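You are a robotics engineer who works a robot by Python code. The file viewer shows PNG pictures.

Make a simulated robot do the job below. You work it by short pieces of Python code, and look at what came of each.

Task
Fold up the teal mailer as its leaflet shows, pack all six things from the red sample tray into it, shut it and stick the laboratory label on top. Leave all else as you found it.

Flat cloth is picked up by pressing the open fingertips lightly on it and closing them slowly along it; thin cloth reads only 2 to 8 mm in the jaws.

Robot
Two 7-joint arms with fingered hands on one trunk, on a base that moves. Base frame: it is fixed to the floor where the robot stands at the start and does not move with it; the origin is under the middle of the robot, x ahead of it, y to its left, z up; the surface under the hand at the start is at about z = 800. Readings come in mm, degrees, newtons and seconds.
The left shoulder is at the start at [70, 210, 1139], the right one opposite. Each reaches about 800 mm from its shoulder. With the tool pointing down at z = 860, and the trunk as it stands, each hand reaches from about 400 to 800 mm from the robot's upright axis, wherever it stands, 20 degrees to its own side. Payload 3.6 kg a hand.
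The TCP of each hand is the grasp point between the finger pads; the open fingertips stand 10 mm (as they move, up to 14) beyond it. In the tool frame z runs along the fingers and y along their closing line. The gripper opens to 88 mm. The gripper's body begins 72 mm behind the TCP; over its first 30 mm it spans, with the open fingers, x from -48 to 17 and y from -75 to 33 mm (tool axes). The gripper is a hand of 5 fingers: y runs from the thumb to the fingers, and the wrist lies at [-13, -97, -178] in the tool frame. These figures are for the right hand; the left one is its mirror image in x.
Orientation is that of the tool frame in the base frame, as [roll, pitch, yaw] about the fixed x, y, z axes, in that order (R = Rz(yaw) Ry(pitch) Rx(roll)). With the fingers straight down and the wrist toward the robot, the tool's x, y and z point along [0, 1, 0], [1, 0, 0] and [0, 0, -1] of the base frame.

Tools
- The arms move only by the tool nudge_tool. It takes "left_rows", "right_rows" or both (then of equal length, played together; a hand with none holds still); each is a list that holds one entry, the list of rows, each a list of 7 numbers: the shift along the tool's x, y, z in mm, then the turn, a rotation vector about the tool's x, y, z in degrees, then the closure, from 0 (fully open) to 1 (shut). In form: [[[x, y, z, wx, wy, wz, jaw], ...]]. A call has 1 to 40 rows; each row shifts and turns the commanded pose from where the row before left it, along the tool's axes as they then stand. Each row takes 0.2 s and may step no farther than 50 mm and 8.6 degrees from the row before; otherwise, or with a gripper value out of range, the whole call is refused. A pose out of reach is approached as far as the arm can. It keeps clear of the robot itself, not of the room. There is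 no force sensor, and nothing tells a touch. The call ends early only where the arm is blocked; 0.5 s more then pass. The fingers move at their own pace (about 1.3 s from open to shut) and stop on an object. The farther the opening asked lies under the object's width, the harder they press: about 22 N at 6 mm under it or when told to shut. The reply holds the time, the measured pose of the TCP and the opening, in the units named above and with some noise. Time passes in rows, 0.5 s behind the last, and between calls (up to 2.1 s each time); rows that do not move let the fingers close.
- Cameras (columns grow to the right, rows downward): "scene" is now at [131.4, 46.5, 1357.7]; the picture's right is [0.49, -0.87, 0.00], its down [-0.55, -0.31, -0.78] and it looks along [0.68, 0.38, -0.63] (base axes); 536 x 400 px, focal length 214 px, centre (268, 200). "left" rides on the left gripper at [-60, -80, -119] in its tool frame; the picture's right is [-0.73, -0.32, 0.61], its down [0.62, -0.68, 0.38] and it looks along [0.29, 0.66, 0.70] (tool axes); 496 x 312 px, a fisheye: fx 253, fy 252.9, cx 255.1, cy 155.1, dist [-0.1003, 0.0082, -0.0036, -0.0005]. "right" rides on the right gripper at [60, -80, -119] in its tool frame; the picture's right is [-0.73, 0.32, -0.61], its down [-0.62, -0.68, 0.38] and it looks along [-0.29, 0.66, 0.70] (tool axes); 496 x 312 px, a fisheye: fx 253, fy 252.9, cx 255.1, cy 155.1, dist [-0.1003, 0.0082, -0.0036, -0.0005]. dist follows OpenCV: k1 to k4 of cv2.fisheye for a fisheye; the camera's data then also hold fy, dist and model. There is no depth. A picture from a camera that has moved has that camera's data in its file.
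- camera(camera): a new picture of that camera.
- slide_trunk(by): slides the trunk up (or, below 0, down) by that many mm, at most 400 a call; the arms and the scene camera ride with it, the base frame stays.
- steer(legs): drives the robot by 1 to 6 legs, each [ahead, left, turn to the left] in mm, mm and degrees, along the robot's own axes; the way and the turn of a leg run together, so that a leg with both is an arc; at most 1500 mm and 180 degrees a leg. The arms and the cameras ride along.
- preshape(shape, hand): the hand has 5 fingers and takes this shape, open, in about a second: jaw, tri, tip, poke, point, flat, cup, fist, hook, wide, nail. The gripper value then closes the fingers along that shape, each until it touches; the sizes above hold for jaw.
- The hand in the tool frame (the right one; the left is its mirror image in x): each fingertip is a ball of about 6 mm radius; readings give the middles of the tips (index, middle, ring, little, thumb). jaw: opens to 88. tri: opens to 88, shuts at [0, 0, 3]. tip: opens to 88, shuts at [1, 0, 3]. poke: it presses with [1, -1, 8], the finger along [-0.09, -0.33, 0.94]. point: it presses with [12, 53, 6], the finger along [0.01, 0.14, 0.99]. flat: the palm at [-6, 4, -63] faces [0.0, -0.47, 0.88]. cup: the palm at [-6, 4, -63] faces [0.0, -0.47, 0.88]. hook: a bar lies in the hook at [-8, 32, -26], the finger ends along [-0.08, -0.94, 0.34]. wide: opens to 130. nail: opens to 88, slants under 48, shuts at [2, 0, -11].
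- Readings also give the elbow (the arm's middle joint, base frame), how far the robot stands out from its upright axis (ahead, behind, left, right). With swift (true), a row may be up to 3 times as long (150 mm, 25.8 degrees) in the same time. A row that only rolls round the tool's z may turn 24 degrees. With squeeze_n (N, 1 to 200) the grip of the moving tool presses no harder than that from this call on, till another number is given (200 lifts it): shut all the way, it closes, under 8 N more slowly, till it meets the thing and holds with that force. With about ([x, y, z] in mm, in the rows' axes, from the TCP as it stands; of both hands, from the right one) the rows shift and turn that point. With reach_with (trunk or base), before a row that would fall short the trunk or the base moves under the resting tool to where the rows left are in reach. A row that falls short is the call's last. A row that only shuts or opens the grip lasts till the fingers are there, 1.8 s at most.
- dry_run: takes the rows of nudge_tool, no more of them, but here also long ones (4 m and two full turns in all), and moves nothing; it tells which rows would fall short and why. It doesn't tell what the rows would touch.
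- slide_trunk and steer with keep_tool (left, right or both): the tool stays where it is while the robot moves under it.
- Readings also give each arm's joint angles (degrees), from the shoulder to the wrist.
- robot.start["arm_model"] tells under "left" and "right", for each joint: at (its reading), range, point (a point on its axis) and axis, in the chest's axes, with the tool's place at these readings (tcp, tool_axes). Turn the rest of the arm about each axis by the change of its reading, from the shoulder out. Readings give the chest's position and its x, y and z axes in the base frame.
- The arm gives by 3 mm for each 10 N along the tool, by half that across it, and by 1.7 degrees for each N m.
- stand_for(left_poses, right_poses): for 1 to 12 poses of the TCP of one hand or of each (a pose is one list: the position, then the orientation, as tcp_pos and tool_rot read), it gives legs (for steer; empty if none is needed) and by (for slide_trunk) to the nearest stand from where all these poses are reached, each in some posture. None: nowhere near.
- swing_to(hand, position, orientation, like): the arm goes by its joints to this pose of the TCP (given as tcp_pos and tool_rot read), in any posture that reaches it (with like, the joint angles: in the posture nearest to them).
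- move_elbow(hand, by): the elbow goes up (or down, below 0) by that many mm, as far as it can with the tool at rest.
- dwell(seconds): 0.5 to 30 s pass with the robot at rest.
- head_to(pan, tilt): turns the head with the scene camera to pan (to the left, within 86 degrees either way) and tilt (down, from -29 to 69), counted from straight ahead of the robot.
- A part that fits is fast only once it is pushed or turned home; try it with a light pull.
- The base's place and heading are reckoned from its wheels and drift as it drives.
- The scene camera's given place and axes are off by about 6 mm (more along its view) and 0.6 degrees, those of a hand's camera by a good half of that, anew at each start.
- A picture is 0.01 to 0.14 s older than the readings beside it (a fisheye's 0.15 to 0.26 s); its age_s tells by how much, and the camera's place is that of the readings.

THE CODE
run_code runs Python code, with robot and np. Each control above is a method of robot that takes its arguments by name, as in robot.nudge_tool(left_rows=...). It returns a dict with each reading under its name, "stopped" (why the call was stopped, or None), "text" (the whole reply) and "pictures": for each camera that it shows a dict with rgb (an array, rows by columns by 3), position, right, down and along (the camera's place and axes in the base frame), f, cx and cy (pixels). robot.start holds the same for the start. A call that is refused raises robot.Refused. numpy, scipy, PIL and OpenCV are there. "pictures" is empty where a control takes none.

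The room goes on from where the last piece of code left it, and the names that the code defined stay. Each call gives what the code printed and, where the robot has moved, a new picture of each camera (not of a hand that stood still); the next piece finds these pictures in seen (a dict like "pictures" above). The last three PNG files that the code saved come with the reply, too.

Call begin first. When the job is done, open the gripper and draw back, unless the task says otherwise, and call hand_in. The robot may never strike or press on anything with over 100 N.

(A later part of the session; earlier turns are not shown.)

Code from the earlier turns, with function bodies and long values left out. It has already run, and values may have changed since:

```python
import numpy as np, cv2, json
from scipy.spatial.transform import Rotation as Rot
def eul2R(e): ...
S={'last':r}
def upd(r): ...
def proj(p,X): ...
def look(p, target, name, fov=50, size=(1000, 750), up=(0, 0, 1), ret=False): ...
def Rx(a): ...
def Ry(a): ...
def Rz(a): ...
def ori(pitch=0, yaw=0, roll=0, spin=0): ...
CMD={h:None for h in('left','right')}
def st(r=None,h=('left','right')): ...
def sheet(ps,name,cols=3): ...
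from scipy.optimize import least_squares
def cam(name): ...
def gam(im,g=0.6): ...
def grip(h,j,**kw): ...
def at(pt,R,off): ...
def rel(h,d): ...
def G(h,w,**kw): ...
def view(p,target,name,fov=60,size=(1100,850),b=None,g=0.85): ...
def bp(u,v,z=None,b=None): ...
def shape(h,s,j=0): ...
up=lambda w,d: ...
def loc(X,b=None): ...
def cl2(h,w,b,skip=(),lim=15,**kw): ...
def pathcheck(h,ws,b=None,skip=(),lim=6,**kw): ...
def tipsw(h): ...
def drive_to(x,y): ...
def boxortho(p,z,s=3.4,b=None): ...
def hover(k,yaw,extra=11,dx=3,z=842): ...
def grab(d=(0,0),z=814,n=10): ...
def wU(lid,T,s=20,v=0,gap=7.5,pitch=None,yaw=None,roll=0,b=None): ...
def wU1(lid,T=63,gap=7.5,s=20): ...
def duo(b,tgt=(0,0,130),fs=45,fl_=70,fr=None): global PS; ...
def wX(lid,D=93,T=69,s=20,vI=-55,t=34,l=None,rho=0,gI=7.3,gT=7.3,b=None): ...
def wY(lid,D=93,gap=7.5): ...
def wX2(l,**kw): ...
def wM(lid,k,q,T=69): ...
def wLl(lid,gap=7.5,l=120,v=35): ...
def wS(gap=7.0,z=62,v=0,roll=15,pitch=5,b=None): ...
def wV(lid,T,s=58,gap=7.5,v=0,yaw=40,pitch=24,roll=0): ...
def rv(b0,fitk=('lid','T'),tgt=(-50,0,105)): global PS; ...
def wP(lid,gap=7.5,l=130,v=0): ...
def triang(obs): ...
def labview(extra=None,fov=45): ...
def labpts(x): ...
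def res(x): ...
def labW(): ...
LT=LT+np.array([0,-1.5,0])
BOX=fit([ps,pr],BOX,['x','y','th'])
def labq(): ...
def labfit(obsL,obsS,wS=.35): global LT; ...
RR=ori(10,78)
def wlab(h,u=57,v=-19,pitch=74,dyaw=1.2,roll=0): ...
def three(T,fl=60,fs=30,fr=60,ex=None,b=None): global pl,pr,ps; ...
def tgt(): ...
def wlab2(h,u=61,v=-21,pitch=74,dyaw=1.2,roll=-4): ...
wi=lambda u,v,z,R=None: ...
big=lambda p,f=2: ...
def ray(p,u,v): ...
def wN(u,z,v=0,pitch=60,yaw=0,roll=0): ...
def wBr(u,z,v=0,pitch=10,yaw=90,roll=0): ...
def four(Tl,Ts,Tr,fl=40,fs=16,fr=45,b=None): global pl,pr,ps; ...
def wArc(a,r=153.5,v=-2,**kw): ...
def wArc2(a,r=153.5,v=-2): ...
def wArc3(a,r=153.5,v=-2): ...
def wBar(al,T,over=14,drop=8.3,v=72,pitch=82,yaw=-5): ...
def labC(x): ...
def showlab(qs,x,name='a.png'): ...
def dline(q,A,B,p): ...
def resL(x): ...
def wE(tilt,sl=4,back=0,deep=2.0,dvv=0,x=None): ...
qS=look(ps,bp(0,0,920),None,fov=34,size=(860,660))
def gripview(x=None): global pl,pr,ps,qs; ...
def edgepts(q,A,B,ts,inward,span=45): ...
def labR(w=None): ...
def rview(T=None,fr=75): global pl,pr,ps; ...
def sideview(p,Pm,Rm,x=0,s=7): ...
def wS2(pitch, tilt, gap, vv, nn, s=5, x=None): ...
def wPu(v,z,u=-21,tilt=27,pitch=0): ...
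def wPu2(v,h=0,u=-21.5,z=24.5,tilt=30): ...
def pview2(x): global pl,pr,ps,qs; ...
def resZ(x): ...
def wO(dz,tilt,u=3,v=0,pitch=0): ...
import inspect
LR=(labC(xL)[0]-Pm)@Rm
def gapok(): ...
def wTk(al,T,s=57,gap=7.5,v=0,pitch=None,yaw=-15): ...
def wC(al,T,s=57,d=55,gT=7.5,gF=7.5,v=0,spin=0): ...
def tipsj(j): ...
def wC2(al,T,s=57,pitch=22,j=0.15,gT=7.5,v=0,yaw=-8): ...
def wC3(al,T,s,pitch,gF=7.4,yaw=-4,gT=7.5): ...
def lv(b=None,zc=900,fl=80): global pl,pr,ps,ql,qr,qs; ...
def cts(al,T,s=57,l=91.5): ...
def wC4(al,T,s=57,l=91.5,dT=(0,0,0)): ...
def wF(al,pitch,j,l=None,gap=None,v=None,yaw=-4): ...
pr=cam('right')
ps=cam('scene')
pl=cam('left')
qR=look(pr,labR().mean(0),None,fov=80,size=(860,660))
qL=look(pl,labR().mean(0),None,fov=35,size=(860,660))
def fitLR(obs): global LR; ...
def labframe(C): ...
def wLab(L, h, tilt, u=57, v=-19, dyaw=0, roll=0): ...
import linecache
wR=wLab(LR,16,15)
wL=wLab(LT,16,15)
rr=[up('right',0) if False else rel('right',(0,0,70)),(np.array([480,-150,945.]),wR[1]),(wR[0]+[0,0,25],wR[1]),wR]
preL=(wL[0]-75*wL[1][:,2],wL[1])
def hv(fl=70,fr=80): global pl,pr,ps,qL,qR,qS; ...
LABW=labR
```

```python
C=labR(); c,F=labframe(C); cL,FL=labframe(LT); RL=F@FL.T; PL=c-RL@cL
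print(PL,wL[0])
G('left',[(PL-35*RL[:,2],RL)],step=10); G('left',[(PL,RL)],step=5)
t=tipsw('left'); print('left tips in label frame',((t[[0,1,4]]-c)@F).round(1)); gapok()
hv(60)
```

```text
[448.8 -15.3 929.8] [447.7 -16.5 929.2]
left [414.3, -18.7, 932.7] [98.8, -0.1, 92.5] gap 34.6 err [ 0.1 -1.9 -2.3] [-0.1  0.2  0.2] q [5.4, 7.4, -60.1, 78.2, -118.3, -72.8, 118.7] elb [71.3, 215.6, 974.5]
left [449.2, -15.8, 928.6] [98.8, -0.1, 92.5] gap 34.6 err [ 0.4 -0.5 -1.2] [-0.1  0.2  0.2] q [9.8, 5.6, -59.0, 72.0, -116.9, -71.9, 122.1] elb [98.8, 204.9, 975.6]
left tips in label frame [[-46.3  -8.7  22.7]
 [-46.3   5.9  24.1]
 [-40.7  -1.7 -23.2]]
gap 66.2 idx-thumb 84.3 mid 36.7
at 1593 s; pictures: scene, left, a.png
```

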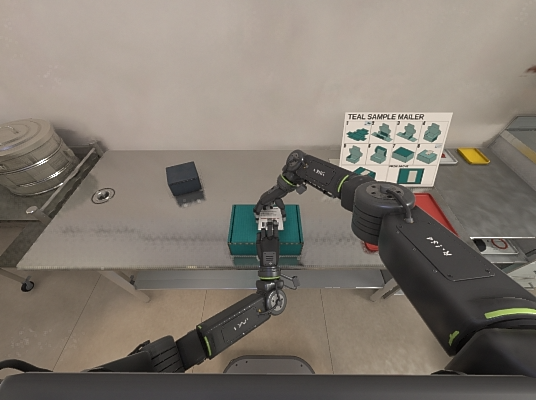

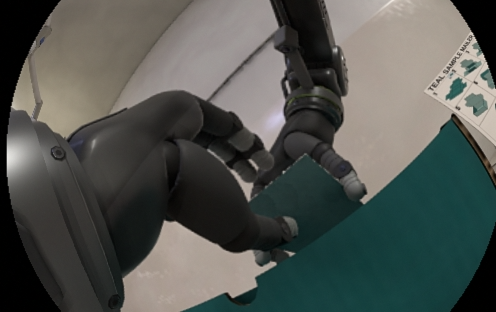

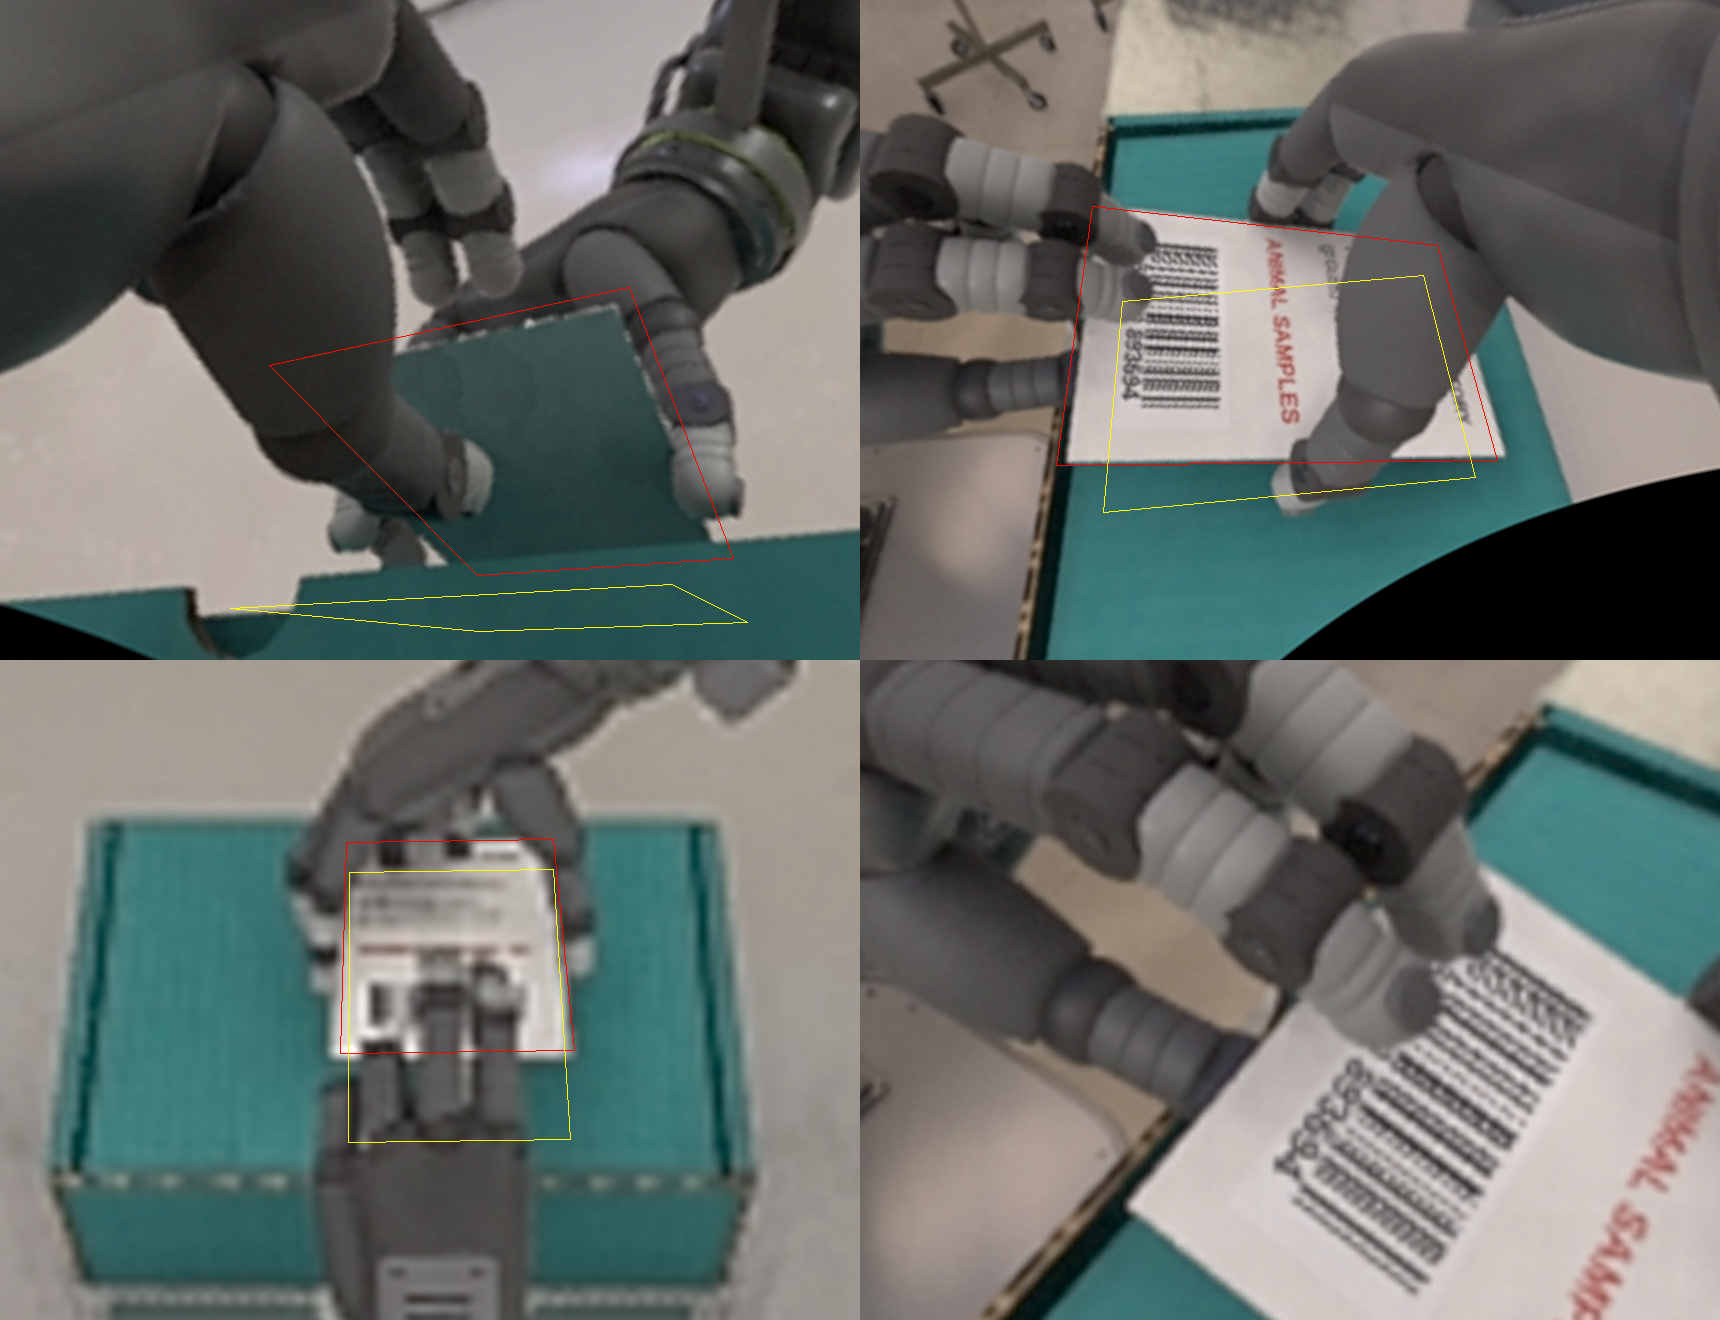

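```python
G('left',[(PL+RL[:,2]*1.0+[0,0,-0.5],RL)],step=5,quiet=True)
grip('left',0.78,squeeze_n=5); grip('left',0.88); r=grip('left',1); r=upd(robot.dwell(seconds=0.7)); st(r,['left','right']); print(r['left_fingertips'],r['right_fingertips']); gapok()
hv(60)
```

```text
left [450.0, -15.2, 928.6] [98.8, -0.1, 92.3] gap 0.0 err [ 0.2  0.1 -0.6] [-0.1  0.2 -0. ] q [10.0, 5.4, -59.0, 71.6, -116.9, -72.0, 122.2] elb [97.3, 204.4, 974.1]
right [492.2, -14.5, 908.5] [-176.6, -23.3, 179.0] gap 66.2 err [1.3 1.  0.6] [-0.  -0.  -0.2] q [71.0, 3.3, -95.8, 30.7, -52.4, 75.4, 114.1] elb [318.3, -211.0, 1176.9]
[[-6.9, 4.0, 4.3], [7.4, 3.6, 4.0], [21.0, -5.1, -52.9], [31.4, -5.8, -58.8], [0.1, -5.7, 3.4]] [[7.5, 43.7, 3.3], [-7.5, 36.7, 3.6], [-21.6, -6.0, -48.9], [-29.3, -6.9, -53.9], [-0.1, -40.6, 2.8]]
gap 66.2 idx-thumb 84.3 mid 36.7
at 1598 s; pictures: scene, left, a.png
```

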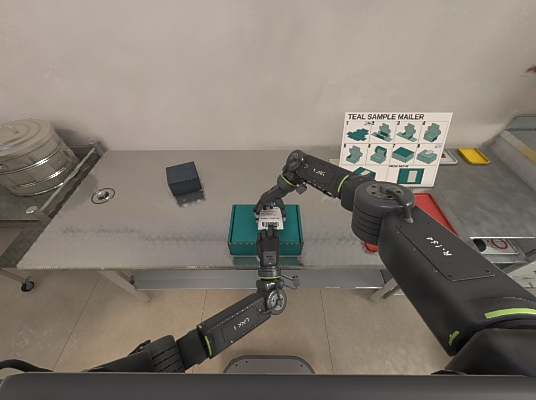

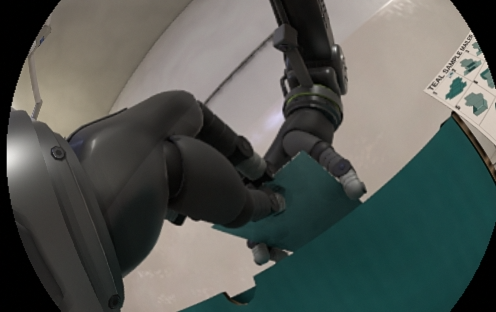

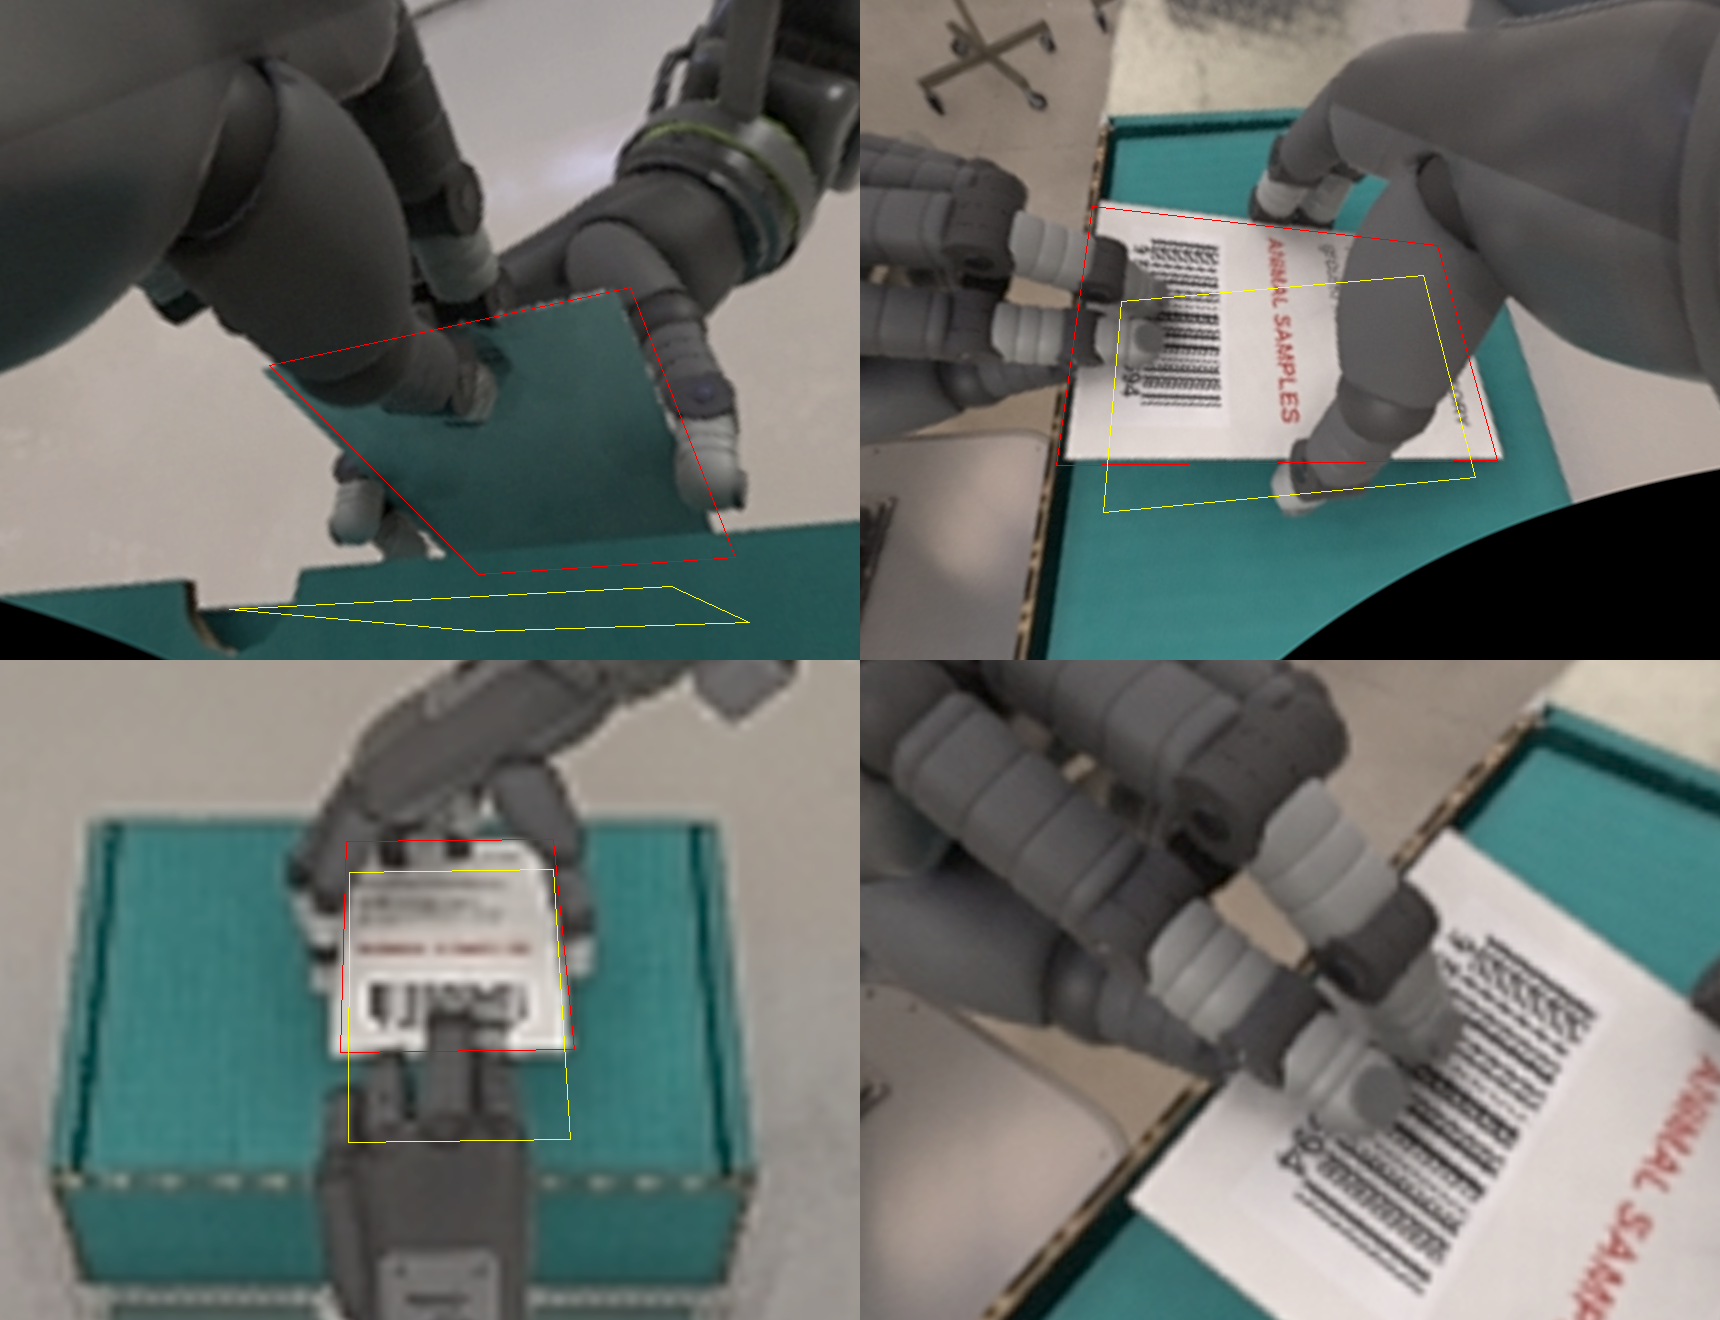

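```python
r=S['last']; LT=(labR()-np.array(r['left_tcp_pos']))@eul2R(r['left_tool_rot']); print(LT.round(1))
r=grip('right',0); r=upd(robot.dwell(seconds=0.8)); print(r['right_finger_gap'],r['right_fingertips'])
LABW=labW; hv(60)
```

```text
[[ 38.9   0.8 -10.3]
 [-37.1   0.8 -11.5]
 [-39.  -11.5 101.8]
 [ 37.  -11.4 103.1]]
79.9 [[7.5, 48.4, 2.0], [-8.3, 50.5, 3.1], [-20.9, -5.8, -46.2], [-30.2, -7.4, -52.3], [0.7, -49.7, 0.9]]
at 1606 s; pictures: scene, right, a.png
```

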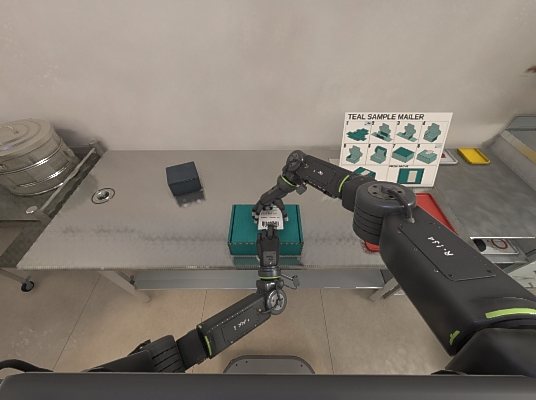

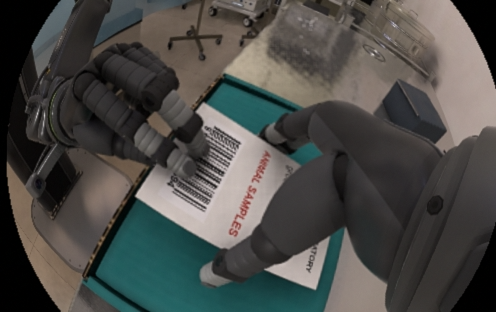

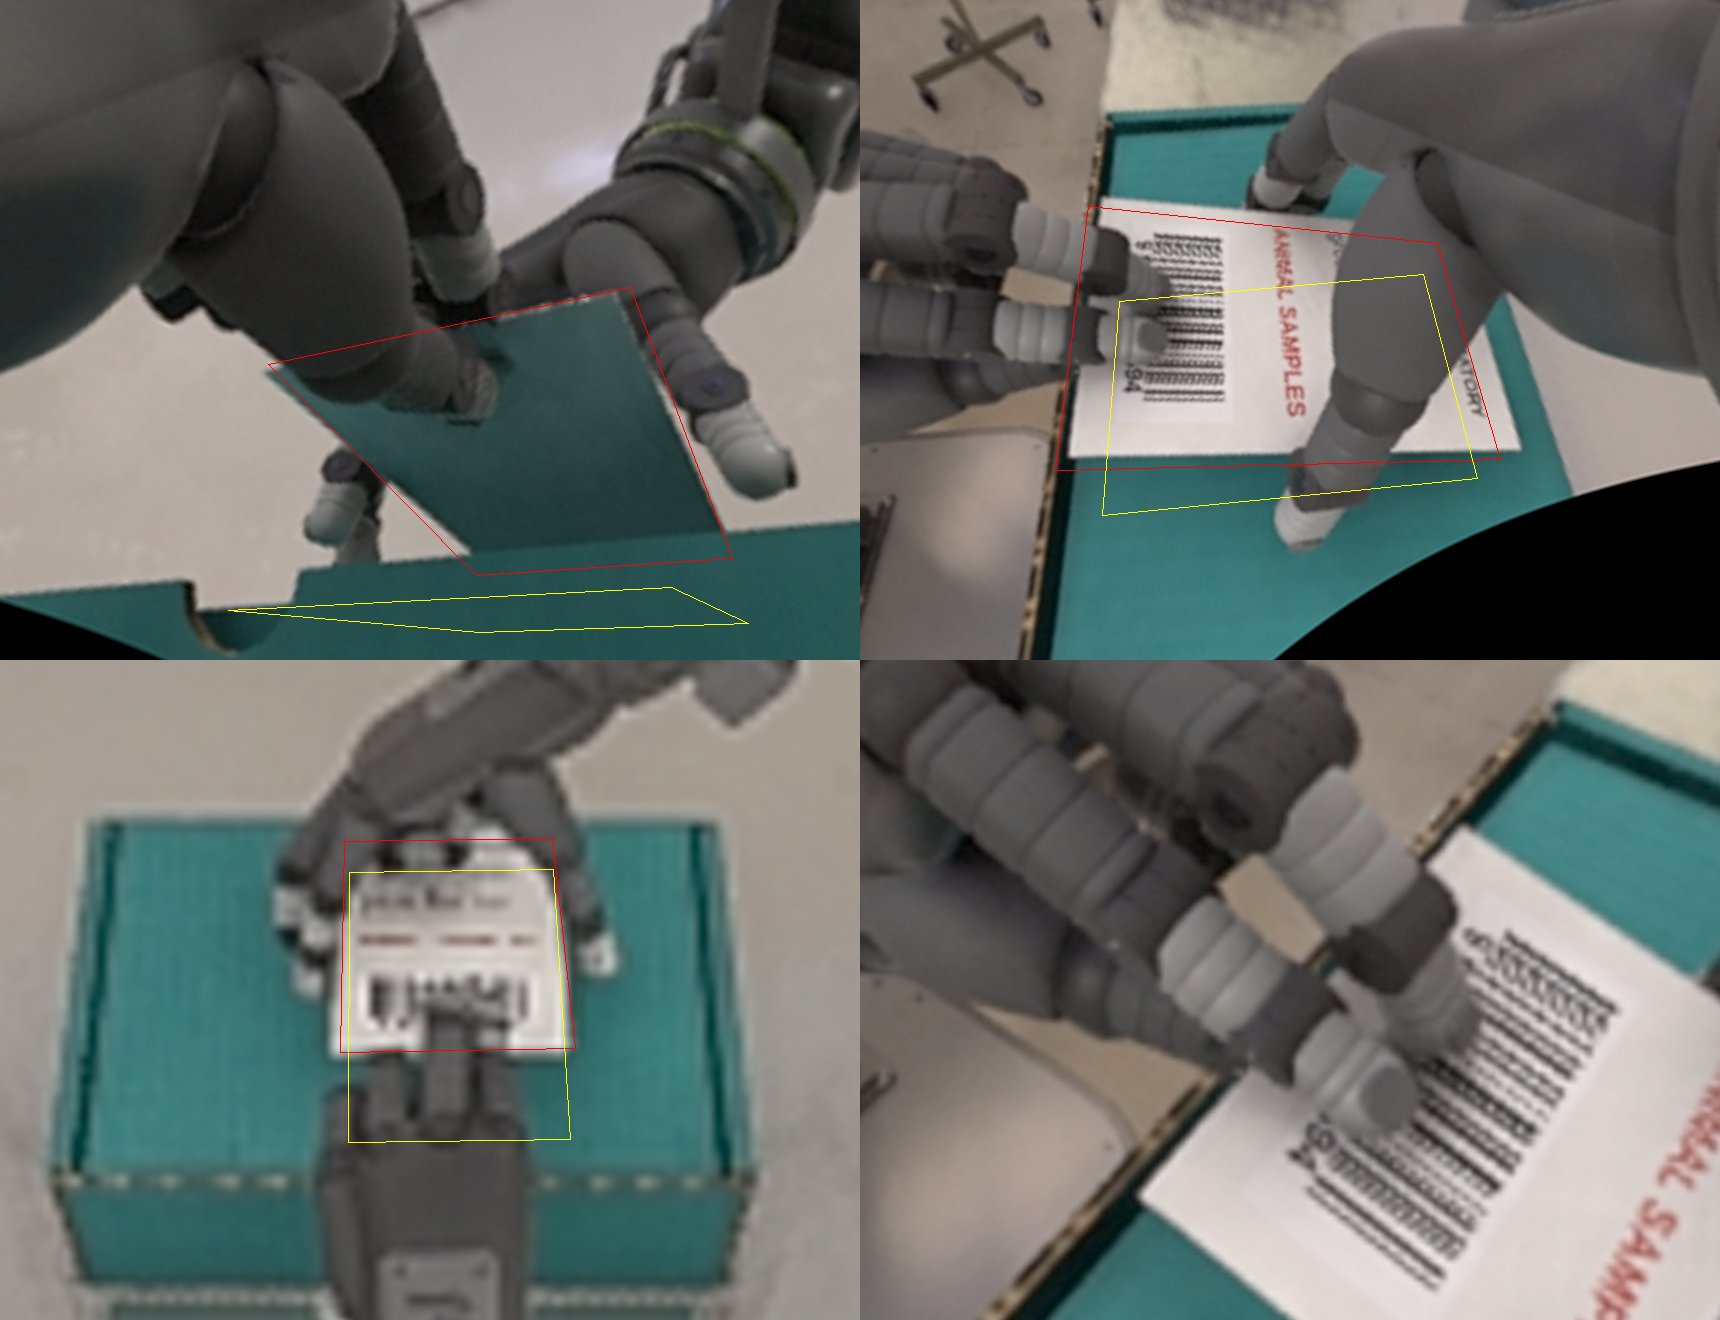

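```python
P,R=CMD['right']
G('right',[(P-10*R[:,2]+R[:,1]*0.7,R),(P-35*R[:,2]+R[:,1]*0.7,R)],step=4)
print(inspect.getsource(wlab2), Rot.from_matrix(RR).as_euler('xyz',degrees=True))
wV1=wi(20,-125,935)
print(wV1[0],wV1[0]+wV1[1]@[60,-80,-119])
G('right',[(P-35*R[:,2]+[0,-60,10],ori(3,88,-10)),wV1],dry=True)
hv(60)
```

```text
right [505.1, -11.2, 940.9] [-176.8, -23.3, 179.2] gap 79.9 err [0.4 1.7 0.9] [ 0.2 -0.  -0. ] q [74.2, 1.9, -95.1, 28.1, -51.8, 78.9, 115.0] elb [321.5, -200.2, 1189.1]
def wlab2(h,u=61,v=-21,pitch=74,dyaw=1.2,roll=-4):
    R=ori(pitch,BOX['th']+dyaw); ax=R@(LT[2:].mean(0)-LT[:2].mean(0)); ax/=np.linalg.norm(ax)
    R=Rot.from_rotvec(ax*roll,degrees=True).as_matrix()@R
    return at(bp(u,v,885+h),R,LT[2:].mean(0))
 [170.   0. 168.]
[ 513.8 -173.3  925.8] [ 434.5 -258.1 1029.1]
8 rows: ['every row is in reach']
at 1611 s; pictures: scene, right, a.png
```

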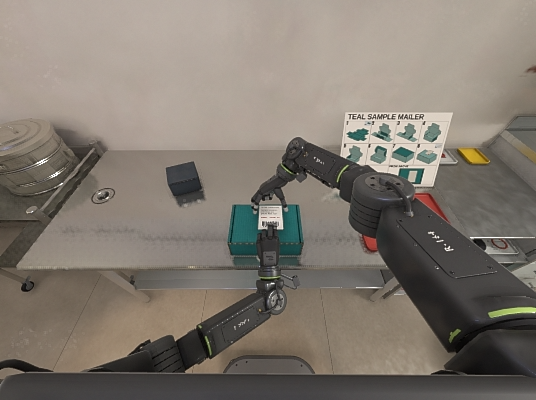

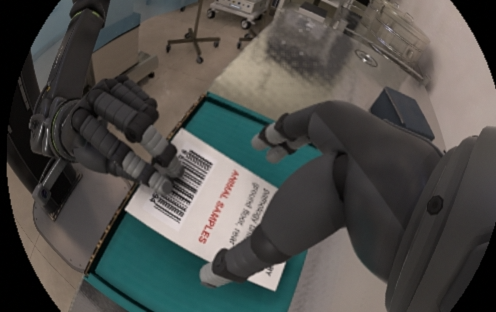

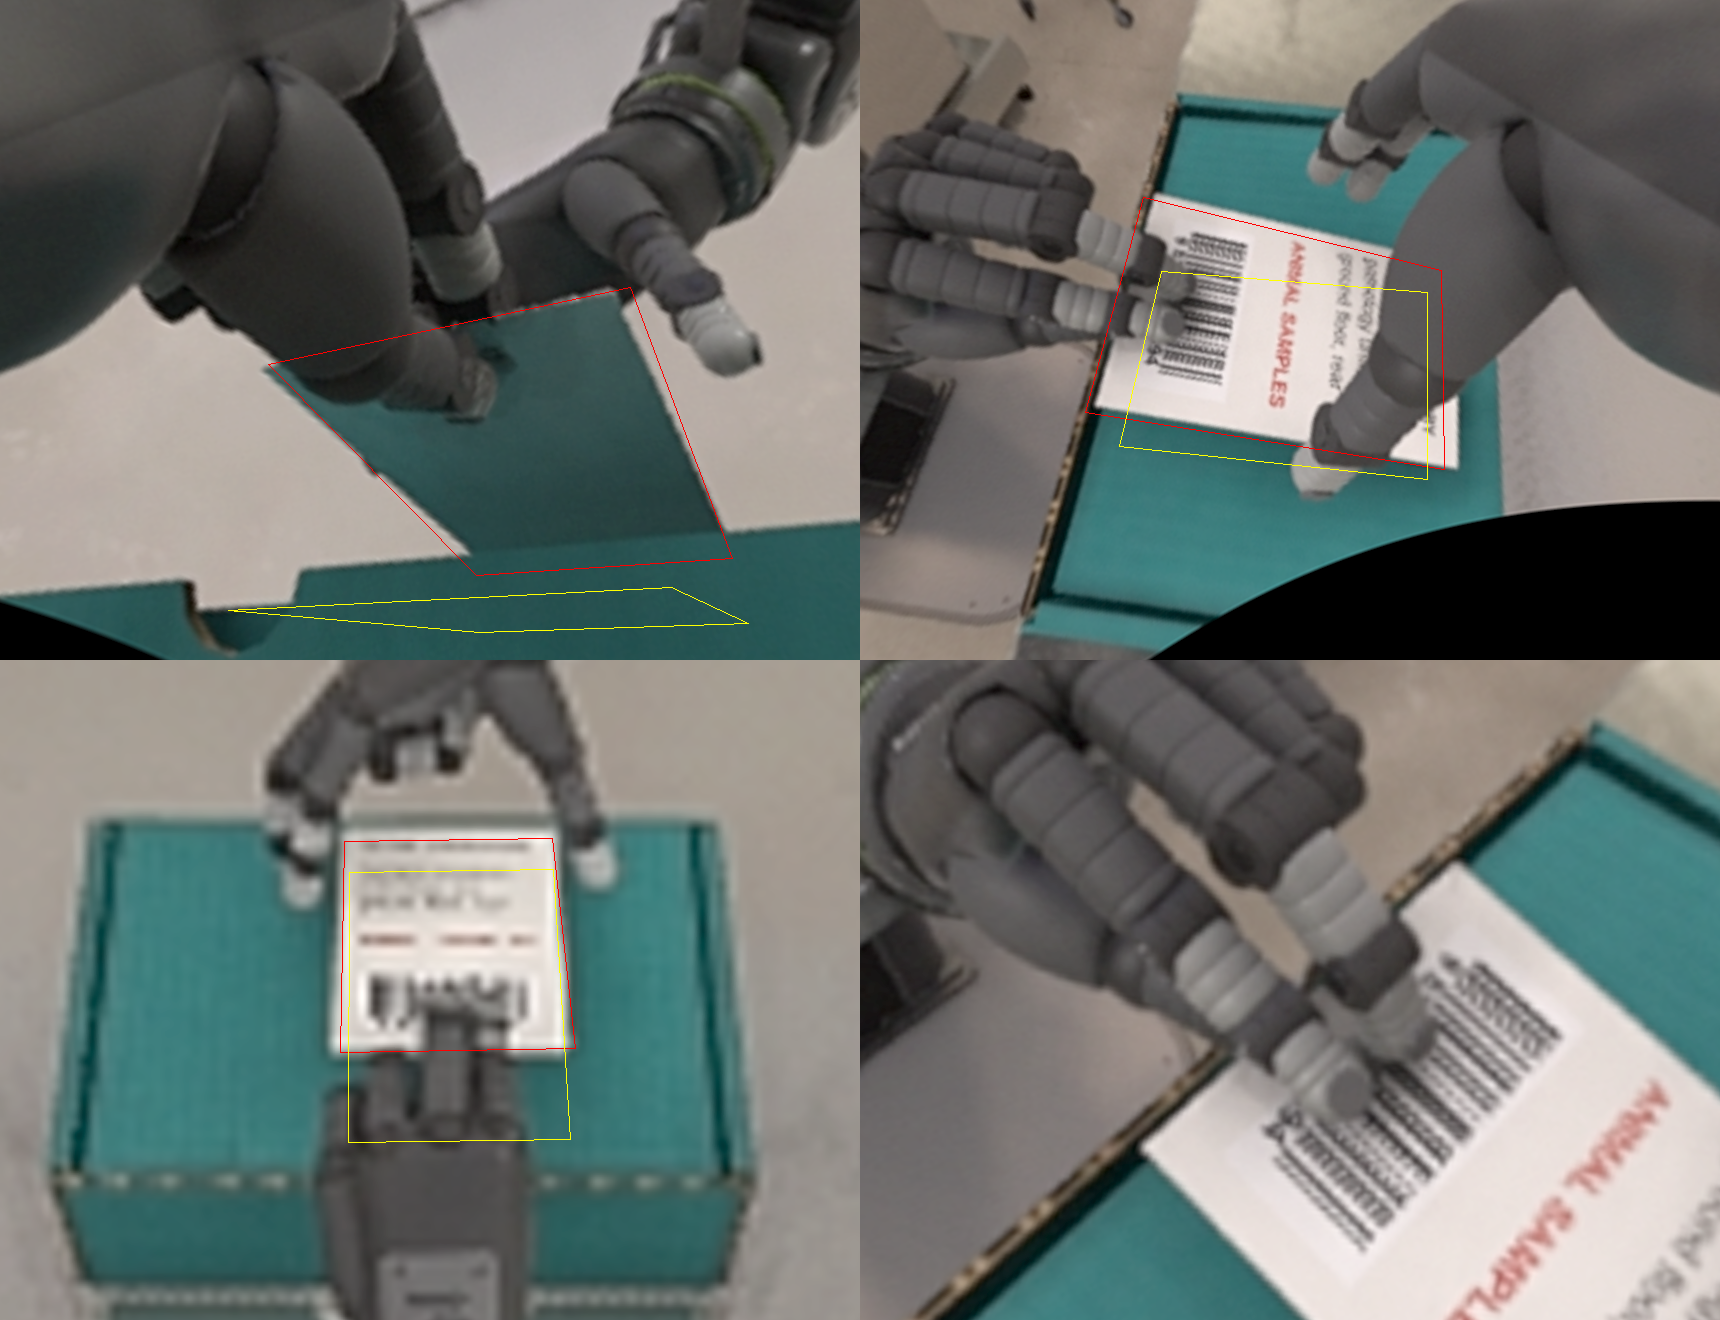

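```python
P,R=CMD['right']
G('right',[(P+[0,-5,15],R),(P+[0,-70,22],ori(3,88,-12)),(np.array([520,-150,950.]),ori(15,82))],step=14,ang=4)
shape('right','point',0)
wV1=(np.array([535,-125,915.]),ori(45,84))
pathcheck('right',[wV1],lim=25)
G('right',[wV1],step=14,ang=4)
def hv(fl=70,fr=50):
    global pl,ps,pr,qL,qR,qS,qZ
    pl=cam('left'); ps=cam('scene'); pr=cam('right'); C=LABW(); T0=C.mean(0)
    qL=look(pl,C[:2].mean(0)+[20,0,0],None,fov=fl,size=(860,660)); qR=look(pr,T0,None,fov=fr,size=(860,660)); qS=look(ps,bp(0,-10,890),None,fov=24,size=(860,660)); ims=[]
    for q in (qL,qR,qS):
        im=gam(q['rgb'],.75).copy(); cv2.polylines(im,[np.round(proj(q,C)).astype(np.int32)],True,(255,0,0),1); cv2.polylines(im,[np.round(proj(q,np.array(tgt()))).astype(np.int32)],True,(255,255,0),1); ims.append(im)
    qZ=look(pr,C[:2].mean(0),None,fov=24,size=(860,660)); ims.append(gam(qZ['rgb'],.7)); sheet(ims,'a.png',2)
hv()
```

```text
right [518.6, -151.4, 949.4] [164.8, 0.1, 171.8] gap 79.9 err [-1.4 -1.4 -0.6] [ 0.2 -0.1 -0.2] q [67.5, 42.8, -86.6, 72.1, -48.6, 49.5, 101.1] elb [257.1, -407.8, 1185.8]
right point [[11.9, 51.6, 0.0], [-7.8, -5.6, -47.4], [-21.5, -7.9, -52.4], [-30.6, -8.8, -56.0], [14.1, 27.4, -22.1]] None
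right path 7 steps; worst []
right [534.7, -124.0, 915.1] [134.8, -0.1, 173.8] gap 80.6 err [-0.3  1.   0.1] [ 0.2  0.1 -0.2] q [52.1, 24.6, -67.0, 33.1, -25.6, 75.0, 65.8] elb [266.8, -324.9, 1107.0]
at 1622 s; pictures: scene, right, a.png
```

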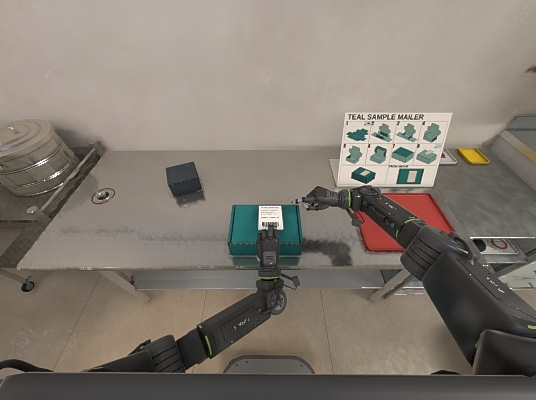

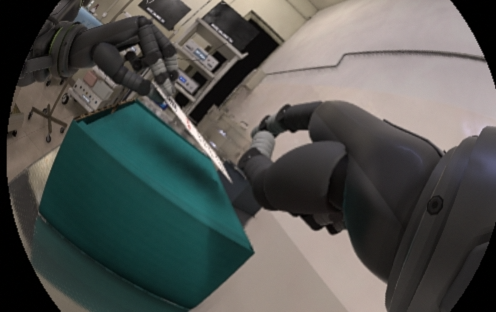

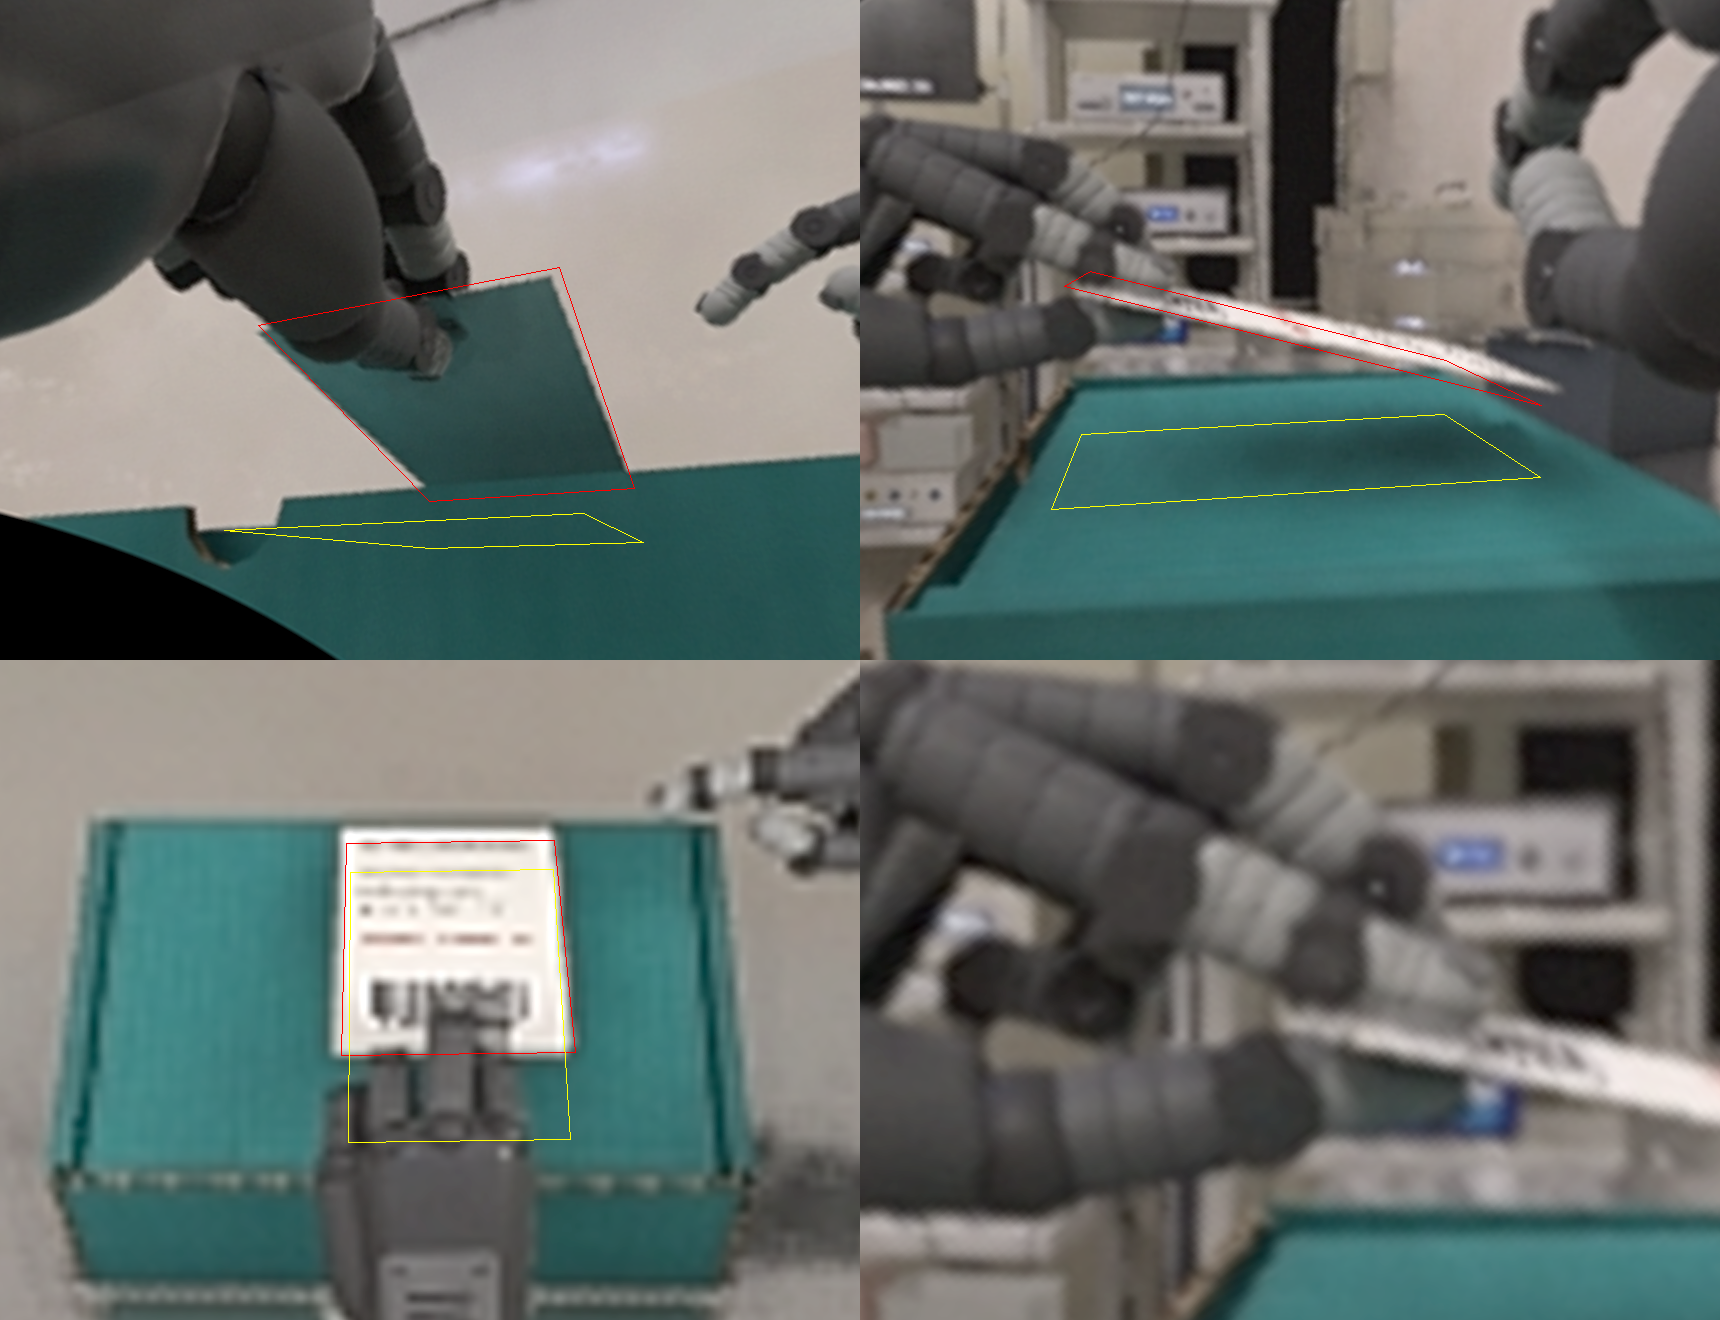

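```python
def fitLT(obs):
    global LT
    r=S['last']; P=np.array(r['left_tcp_pos']); R=eul2R(r['left_tool_rot']); c=LT[:2].mean(0); L0=LT.copy()
    C=lambda x: (L0-c)@Rot.from_rotvec(x[3:6],degrees=True).as_matrix().T+c+x[:3]
    def res(x):
        W=P+C(x)@R.T; return np.r_[np.concatenate([w*(proj(q,W[i])-uv-(x[6:8] if q is qS else 0)) for q,i,uv,w in obs]),x*.2]
    s=least_squares(res,np.zeros(8)); LT=C(s.x); print(s.x.round(1),s.fun.round(1)); print(LT.round(1))
fitLT([(qR,2,(701,390),1),(qR,1,(214,284),.5),(qL,0,(258,331),1),(qL,1,(551,274),1),(qS,3,(341,169),.5),(qS,2,(554,167),.5),(qS,0,(332,396),.5),(qS,1,(572,393),.5)])
print(loc(labW()).round(1))
sheet([view(pr,bp(0,-40,880),None,fov=75,size=(1000,660),b=BOX,g=.7),view(pr,bp(0,-40,880),None,fov=75,size=(1000,660),g=.7)],'a.png',1)
```

```text
[ 2.1  0.5  3.5 -2.  -1.  -0.1  0.4 -6. ] [-4.6 -2.1  2.1  0.2  2.9  1.3  0.5  0.9  1.9  1.4 -0.7  2.2  0.9 -2.7 -2.1 -1.4  0.4  0.1  0.7 -0.4 -0.2 -0.   0.1 -1.2]
[[ 41.    1.4  -6.1]
 [-35.    1.3  -8.7]
 [-38.8  -7.  105. ]
 [ 37.2  -7.  107.5]]
[[-49.   21.9 130.5]
 [-50.2 -54.1 130.8]
 [ 60.9 -55.9 105.3]
 [ 62.1  20.  105.1]]
at 1622 s; pictures: a.png
```

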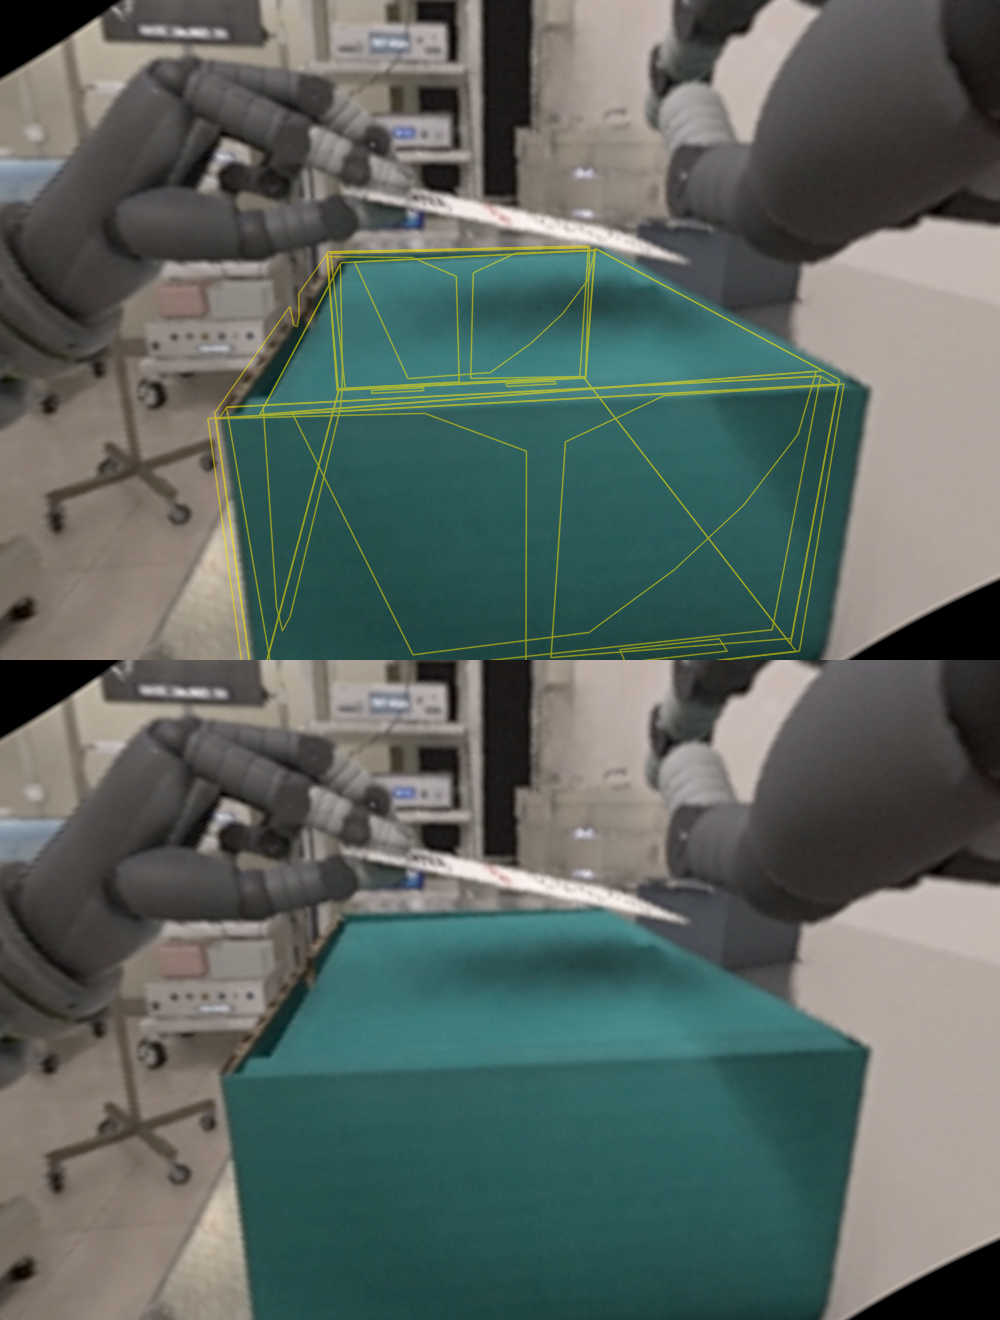

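```python
BOX['x']+=4.0
def tgt(): return [bp(-54,19,882),bp(-54,-57,882),bp(60,-57,885),bp(60,19,885)]
ws=[wLab(LT,14,20,u=60,v=-18),wLab(LT,4,27,u=60,v=-18)]
for w in ws: print(w[0],Rot.from_matrix(w[1]).as_euler('xyz',degrees=True),cl2('left',w,BOX,s='tri',j=.6,lim=30))
G('left',ws,step=5,ang=2); upd(robot.dwell(seconds=0.5))
print(loc(labW()).round(1)); hv()
```

```text
[454.9 -17.3 934.7] [105.8  -0.5  93.4] [(18.7, 'F', 'thb'), (20.7, 'F', 'th'), (22.4, 'lid', 'th'), (24.3, 'T', 'th'), (26.1, 'T', 'thb')]
[460.  -17.2 936.6] [112.8  -0.7  93.3] [(25.0, 'lid', 'th'), (25.5, 'F', 'thb'), (27.3, 'F', 'th'), (29.9, 'T', 'th')]
left [459.3, -17.9, 936.4] [112.8, -0.8, 92.9] gap 0.0 err [-0.7 -0.7 -0.2] [ 0.1  0.  -0.4] q [4.8, 5.4, -52.0, 86.6, -103.2, -56.9, 104.6] elb [71.9, 208.7, 968.6]
[[-42.1  19.4 139.6]
 [-42.6 -56.6 139.5]
 [ 58.9 -57.2  87.7]
 [ 59.5  18.8  87.8]]
at 1626 s; pictures: scene, left, a.png
```

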